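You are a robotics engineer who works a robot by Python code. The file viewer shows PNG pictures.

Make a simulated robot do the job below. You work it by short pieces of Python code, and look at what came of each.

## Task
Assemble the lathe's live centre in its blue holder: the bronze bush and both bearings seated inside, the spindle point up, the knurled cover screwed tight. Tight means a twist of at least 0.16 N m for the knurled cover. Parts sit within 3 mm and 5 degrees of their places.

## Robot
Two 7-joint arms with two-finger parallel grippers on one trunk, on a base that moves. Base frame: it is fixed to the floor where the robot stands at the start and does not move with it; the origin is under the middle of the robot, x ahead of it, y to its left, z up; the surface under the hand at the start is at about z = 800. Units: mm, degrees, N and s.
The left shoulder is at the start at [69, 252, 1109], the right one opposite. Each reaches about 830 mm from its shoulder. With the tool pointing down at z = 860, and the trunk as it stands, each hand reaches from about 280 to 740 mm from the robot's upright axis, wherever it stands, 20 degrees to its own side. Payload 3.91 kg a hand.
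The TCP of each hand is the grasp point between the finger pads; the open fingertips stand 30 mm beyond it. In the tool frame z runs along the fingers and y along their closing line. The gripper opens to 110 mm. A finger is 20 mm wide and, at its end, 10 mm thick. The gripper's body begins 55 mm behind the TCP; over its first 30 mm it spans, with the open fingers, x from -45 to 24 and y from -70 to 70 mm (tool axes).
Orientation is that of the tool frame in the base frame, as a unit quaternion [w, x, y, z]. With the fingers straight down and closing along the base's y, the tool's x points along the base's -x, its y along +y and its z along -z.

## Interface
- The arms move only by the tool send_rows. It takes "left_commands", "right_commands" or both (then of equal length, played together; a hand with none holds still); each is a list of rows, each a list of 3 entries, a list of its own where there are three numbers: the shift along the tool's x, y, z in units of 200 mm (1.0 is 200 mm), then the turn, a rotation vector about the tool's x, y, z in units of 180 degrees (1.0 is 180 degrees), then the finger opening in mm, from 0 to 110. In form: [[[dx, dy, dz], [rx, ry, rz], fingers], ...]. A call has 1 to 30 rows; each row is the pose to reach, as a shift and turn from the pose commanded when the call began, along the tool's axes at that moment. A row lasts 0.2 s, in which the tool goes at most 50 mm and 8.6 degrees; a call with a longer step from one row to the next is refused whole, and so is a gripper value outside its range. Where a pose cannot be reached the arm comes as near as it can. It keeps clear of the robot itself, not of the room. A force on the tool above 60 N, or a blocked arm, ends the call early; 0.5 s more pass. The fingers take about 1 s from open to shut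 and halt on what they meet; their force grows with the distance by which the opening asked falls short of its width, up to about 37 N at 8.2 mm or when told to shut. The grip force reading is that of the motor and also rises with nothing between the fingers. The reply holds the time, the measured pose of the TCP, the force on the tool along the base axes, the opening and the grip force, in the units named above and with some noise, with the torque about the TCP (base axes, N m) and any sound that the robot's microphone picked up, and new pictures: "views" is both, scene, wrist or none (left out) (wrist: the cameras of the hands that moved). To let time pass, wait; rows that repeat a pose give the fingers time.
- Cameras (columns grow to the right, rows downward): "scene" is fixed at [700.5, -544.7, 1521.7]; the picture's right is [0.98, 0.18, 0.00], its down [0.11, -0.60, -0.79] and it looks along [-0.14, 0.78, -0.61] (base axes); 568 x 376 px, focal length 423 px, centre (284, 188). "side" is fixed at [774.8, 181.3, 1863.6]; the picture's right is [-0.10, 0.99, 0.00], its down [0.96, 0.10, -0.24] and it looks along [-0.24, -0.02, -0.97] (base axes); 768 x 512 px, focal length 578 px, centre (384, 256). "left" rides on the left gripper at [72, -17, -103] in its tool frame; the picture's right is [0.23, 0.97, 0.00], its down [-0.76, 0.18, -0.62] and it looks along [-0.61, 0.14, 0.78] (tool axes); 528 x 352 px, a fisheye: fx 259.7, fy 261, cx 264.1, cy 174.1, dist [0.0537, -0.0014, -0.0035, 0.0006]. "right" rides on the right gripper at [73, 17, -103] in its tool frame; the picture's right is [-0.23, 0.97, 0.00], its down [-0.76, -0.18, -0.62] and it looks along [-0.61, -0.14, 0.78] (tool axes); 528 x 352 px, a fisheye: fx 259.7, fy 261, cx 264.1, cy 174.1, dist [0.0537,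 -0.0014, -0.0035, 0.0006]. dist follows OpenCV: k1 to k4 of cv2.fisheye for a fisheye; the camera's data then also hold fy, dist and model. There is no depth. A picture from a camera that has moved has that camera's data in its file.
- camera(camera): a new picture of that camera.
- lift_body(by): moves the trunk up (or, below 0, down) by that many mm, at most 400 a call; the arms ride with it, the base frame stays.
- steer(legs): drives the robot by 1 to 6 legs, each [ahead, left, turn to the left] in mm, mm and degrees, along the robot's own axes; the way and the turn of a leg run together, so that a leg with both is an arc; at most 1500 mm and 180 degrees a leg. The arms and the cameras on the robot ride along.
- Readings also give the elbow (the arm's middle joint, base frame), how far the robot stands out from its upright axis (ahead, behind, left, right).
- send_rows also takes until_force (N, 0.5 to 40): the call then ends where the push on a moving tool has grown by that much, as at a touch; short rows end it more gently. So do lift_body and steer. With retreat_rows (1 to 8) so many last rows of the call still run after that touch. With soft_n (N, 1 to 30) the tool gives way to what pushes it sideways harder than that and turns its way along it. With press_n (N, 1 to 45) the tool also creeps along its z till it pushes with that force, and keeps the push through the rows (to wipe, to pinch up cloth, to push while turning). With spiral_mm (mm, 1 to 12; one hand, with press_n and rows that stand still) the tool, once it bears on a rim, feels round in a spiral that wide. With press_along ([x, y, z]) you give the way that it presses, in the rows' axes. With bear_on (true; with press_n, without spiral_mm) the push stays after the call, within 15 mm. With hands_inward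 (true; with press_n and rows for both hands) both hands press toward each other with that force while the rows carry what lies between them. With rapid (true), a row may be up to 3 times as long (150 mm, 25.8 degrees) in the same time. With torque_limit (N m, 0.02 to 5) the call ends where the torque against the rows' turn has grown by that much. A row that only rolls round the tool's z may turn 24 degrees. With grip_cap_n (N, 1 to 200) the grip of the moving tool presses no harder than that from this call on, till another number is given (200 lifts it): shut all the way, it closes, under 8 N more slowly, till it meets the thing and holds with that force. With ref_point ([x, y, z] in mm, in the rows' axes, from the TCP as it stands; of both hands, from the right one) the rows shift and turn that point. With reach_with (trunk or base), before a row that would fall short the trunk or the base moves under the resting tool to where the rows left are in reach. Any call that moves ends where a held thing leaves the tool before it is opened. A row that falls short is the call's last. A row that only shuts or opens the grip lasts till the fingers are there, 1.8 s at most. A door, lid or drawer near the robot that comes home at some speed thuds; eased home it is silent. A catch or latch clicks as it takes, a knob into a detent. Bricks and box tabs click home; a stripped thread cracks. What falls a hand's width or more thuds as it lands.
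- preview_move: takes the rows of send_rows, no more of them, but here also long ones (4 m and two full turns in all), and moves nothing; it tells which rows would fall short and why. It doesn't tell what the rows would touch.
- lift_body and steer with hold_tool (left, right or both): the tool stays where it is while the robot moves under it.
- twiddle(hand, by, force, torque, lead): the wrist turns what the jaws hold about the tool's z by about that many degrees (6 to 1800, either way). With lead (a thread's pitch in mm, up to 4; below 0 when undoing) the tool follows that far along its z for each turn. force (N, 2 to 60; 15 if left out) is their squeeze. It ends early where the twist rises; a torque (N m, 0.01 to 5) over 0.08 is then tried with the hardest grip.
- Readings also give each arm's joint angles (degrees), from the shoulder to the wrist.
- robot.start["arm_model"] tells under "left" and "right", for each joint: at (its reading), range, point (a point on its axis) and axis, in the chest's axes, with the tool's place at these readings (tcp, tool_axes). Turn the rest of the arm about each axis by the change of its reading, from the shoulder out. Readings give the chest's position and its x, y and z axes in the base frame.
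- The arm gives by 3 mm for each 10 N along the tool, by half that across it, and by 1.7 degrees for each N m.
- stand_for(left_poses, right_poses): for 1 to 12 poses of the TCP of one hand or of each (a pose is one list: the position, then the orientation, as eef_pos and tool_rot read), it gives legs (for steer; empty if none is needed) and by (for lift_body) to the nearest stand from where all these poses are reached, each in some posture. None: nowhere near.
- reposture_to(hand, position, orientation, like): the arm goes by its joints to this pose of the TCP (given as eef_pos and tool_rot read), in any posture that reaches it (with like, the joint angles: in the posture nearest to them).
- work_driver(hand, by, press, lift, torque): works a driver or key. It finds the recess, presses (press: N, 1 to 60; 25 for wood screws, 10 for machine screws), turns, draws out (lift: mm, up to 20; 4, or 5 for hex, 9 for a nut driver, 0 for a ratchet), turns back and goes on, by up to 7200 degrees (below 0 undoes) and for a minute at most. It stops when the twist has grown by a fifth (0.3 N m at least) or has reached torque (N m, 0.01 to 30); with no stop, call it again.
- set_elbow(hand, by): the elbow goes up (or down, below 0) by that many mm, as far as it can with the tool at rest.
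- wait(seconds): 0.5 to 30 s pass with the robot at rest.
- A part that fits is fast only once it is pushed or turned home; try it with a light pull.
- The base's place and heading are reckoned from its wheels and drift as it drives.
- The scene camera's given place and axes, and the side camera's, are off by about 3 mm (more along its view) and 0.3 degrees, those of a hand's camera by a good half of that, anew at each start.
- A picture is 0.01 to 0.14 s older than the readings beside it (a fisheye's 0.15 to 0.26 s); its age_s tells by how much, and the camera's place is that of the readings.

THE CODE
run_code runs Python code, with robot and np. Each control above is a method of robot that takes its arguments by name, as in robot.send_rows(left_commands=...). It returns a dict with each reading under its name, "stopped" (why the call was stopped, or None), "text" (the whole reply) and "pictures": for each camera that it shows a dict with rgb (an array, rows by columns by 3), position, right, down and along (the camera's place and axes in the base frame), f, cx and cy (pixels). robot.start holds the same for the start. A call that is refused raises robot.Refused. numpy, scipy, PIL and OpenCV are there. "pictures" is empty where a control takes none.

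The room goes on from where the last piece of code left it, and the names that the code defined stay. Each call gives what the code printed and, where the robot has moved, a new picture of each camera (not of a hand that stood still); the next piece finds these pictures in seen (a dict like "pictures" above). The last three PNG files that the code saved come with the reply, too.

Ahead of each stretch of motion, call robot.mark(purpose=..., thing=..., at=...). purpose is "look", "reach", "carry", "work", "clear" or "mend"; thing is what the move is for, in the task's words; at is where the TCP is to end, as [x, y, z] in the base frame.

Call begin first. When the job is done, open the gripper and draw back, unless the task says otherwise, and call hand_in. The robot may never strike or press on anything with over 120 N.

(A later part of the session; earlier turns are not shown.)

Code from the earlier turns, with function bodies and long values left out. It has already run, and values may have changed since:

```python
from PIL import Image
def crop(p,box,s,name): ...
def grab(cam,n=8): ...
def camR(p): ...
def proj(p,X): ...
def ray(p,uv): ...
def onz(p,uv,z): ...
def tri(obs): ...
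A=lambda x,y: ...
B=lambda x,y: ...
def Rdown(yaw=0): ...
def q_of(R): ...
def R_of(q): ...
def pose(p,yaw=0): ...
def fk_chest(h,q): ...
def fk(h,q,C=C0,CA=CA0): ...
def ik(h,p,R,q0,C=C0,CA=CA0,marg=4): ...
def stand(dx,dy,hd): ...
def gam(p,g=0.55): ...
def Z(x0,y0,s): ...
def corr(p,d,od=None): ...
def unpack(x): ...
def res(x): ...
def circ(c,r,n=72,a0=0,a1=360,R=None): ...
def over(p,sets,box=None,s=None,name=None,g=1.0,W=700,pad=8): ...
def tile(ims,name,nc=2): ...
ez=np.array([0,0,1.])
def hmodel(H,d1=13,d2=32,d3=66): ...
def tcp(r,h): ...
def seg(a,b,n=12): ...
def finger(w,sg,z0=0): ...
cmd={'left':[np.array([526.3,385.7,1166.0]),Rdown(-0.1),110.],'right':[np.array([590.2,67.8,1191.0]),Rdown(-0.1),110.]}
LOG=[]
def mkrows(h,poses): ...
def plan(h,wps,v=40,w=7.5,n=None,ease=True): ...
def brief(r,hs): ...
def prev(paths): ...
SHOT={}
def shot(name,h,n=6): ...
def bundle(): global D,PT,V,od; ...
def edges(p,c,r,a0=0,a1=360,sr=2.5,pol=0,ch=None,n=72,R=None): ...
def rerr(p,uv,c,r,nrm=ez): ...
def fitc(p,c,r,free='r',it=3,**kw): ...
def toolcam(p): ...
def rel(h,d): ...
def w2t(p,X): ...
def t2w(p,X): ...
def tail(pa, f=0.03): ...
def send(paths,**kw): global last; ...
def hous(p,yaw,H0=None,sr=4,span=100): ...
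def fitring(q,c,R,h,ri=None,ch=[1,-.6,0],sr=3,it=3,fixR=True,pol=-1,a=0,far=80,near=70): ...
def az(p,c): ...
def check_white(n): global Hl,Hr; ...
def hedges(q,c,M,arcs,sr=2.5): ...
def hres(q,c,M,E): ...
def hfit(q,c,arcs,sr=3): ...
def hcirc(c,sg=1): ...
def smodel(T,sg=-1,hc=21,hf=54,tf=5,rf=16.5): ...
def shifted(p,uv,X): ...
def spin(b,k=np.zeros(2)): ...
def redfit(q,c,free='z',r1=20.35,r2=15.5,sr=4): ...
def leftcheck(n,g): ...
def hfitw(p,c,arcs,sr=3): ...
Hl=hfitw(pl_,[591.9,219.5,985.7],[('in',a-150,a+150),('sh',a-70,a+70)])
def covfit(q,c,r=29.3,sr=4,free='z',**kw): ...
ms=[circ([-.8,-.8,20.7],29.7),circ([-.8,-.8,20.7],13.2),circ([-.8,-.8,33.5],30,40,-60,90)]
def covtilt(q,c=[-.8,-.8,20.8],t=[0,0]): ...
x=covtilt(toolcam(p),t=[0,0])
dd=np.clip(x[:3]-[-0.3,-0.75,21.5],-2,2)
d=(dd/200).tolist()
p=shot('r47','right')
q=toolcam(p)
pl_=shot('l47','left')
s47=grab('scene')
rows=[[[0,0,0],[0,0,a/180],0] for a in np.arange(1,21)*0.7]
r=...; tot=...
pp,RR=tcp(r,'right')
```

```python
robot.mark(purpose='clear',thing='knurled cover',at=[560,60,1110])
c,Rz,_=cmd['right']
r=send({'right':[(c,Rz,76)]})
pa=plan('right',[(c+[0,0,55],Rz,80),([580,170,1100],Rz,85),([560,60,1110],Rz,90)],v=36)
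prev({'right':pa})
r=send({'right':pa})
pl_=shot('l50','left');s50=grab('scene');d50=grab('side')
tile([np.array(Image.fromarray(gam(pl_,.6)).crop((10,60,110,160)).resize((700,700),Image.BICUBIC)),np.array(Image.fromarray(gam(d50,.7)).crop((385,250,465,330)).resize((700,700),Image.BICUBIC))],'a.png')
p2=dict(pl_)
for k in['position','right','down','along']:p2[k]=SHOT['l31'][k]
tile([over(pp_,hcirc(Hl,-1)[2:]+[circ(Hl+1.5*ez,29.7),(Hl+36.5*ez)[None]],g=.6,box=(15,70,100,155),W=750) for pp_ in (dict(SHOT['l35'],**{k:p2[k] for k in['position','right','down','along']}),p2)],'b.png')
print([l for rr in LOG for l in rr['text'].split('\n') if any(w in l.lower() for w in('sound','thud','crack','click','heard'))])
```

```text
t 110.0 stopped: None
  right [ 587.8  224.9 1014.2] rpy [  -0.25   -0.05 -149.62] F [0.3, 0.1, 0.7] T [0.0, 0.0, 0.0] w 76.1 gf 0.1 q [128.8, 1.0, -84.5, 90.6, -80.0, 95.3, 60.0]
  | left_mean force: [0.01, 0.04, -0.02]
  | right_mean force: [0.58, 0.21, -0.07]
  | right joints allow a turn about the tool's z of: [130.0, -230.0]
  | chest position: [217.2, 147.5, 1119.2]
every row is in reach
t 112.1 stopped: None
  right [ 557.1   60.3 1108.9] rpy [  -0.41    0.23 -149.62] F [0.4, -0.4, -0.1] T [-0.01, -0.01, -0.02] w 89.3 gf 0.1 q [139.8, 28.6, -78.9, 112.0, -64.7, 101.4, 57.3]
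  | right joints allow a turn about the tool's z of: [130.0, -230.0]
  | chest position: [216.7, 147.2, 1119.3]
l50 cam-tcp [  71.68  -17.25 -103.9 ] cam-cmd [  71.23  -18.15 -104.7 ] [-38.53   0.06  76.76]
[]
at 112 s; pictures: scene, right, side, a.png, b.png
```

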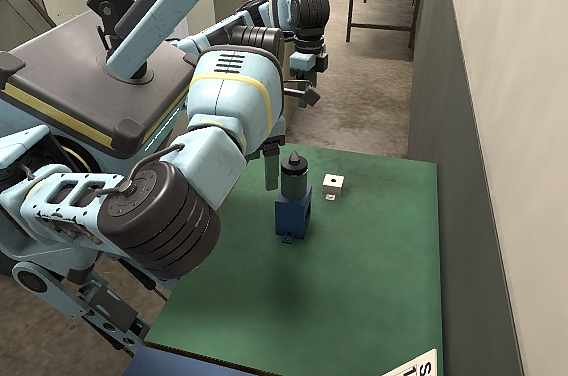

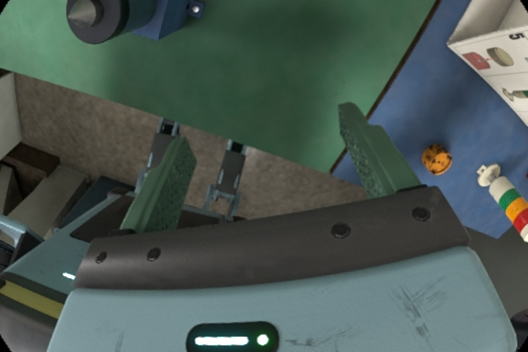

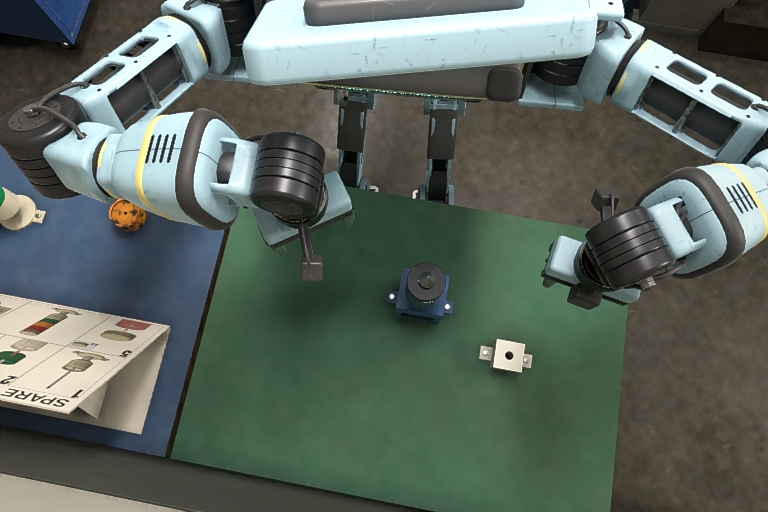

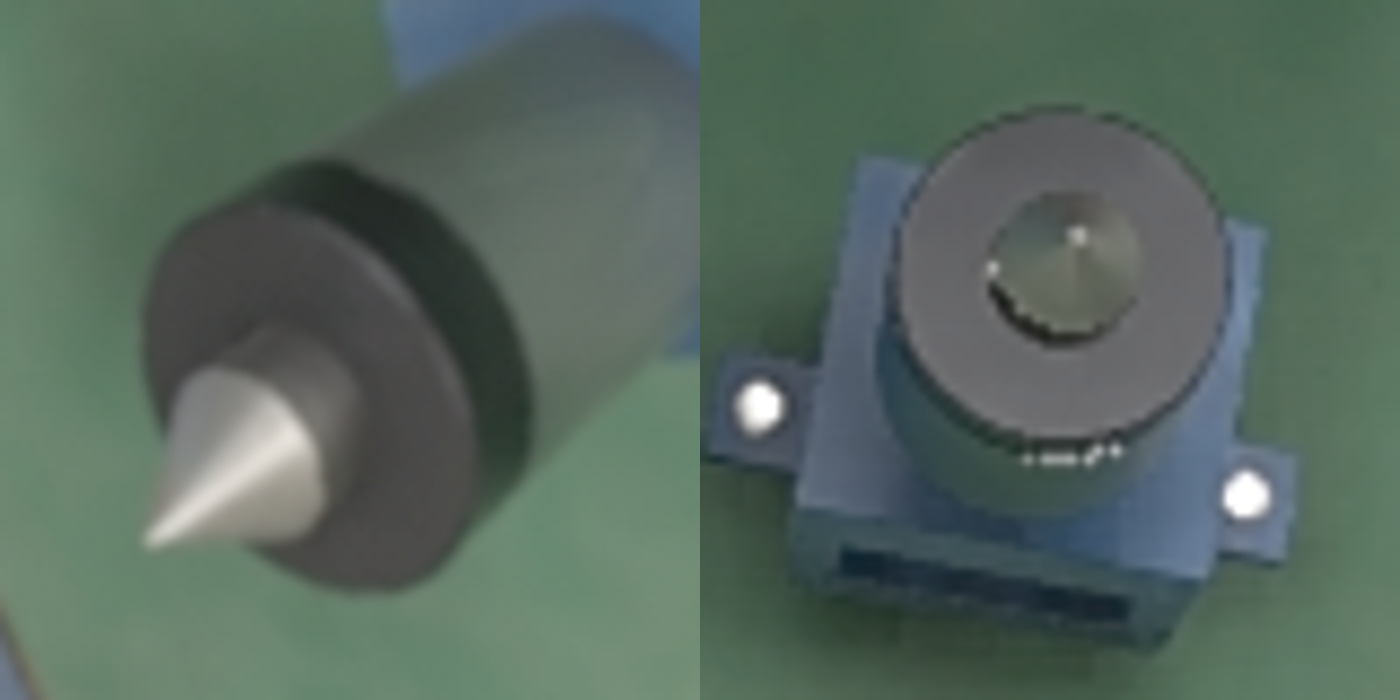

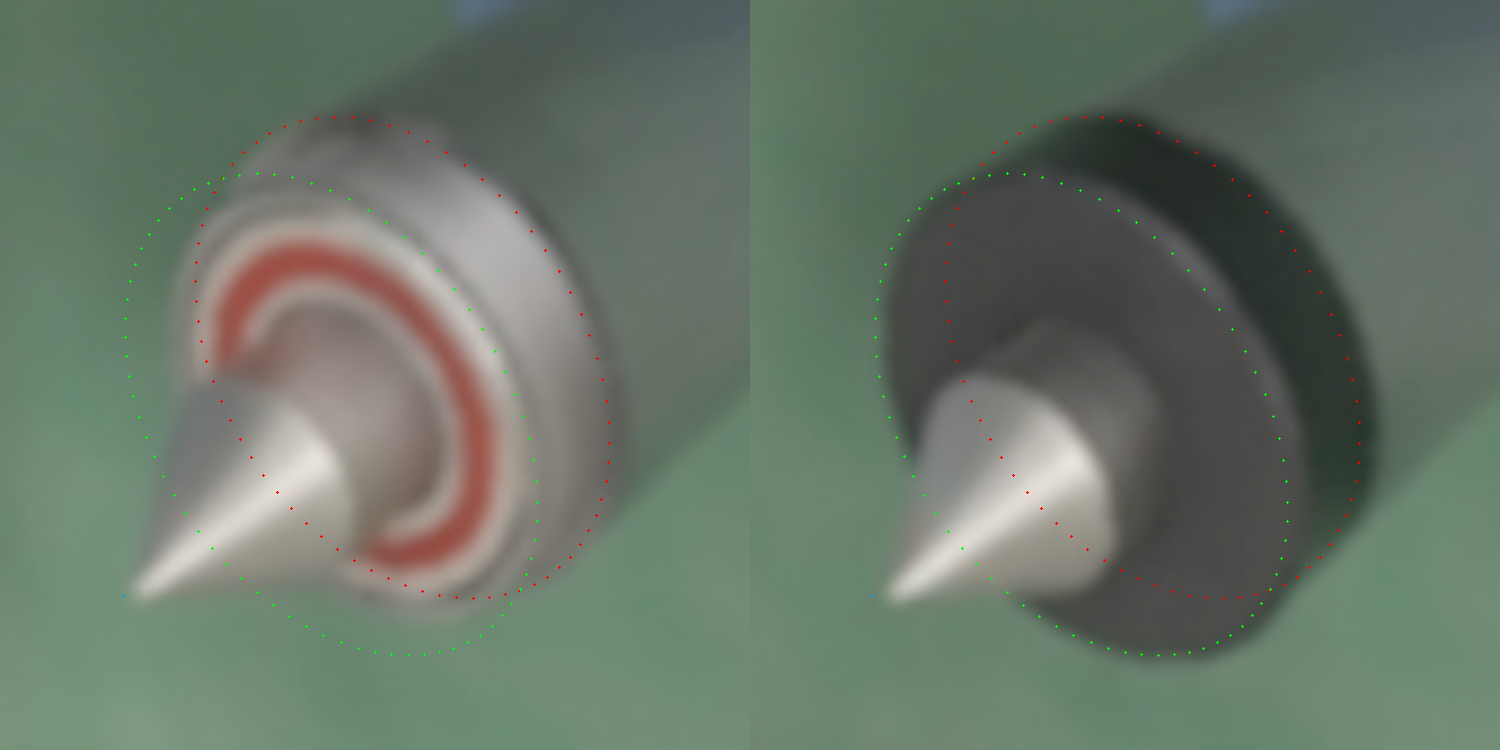

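Request:
hand_in()

```text
Handed in.
```

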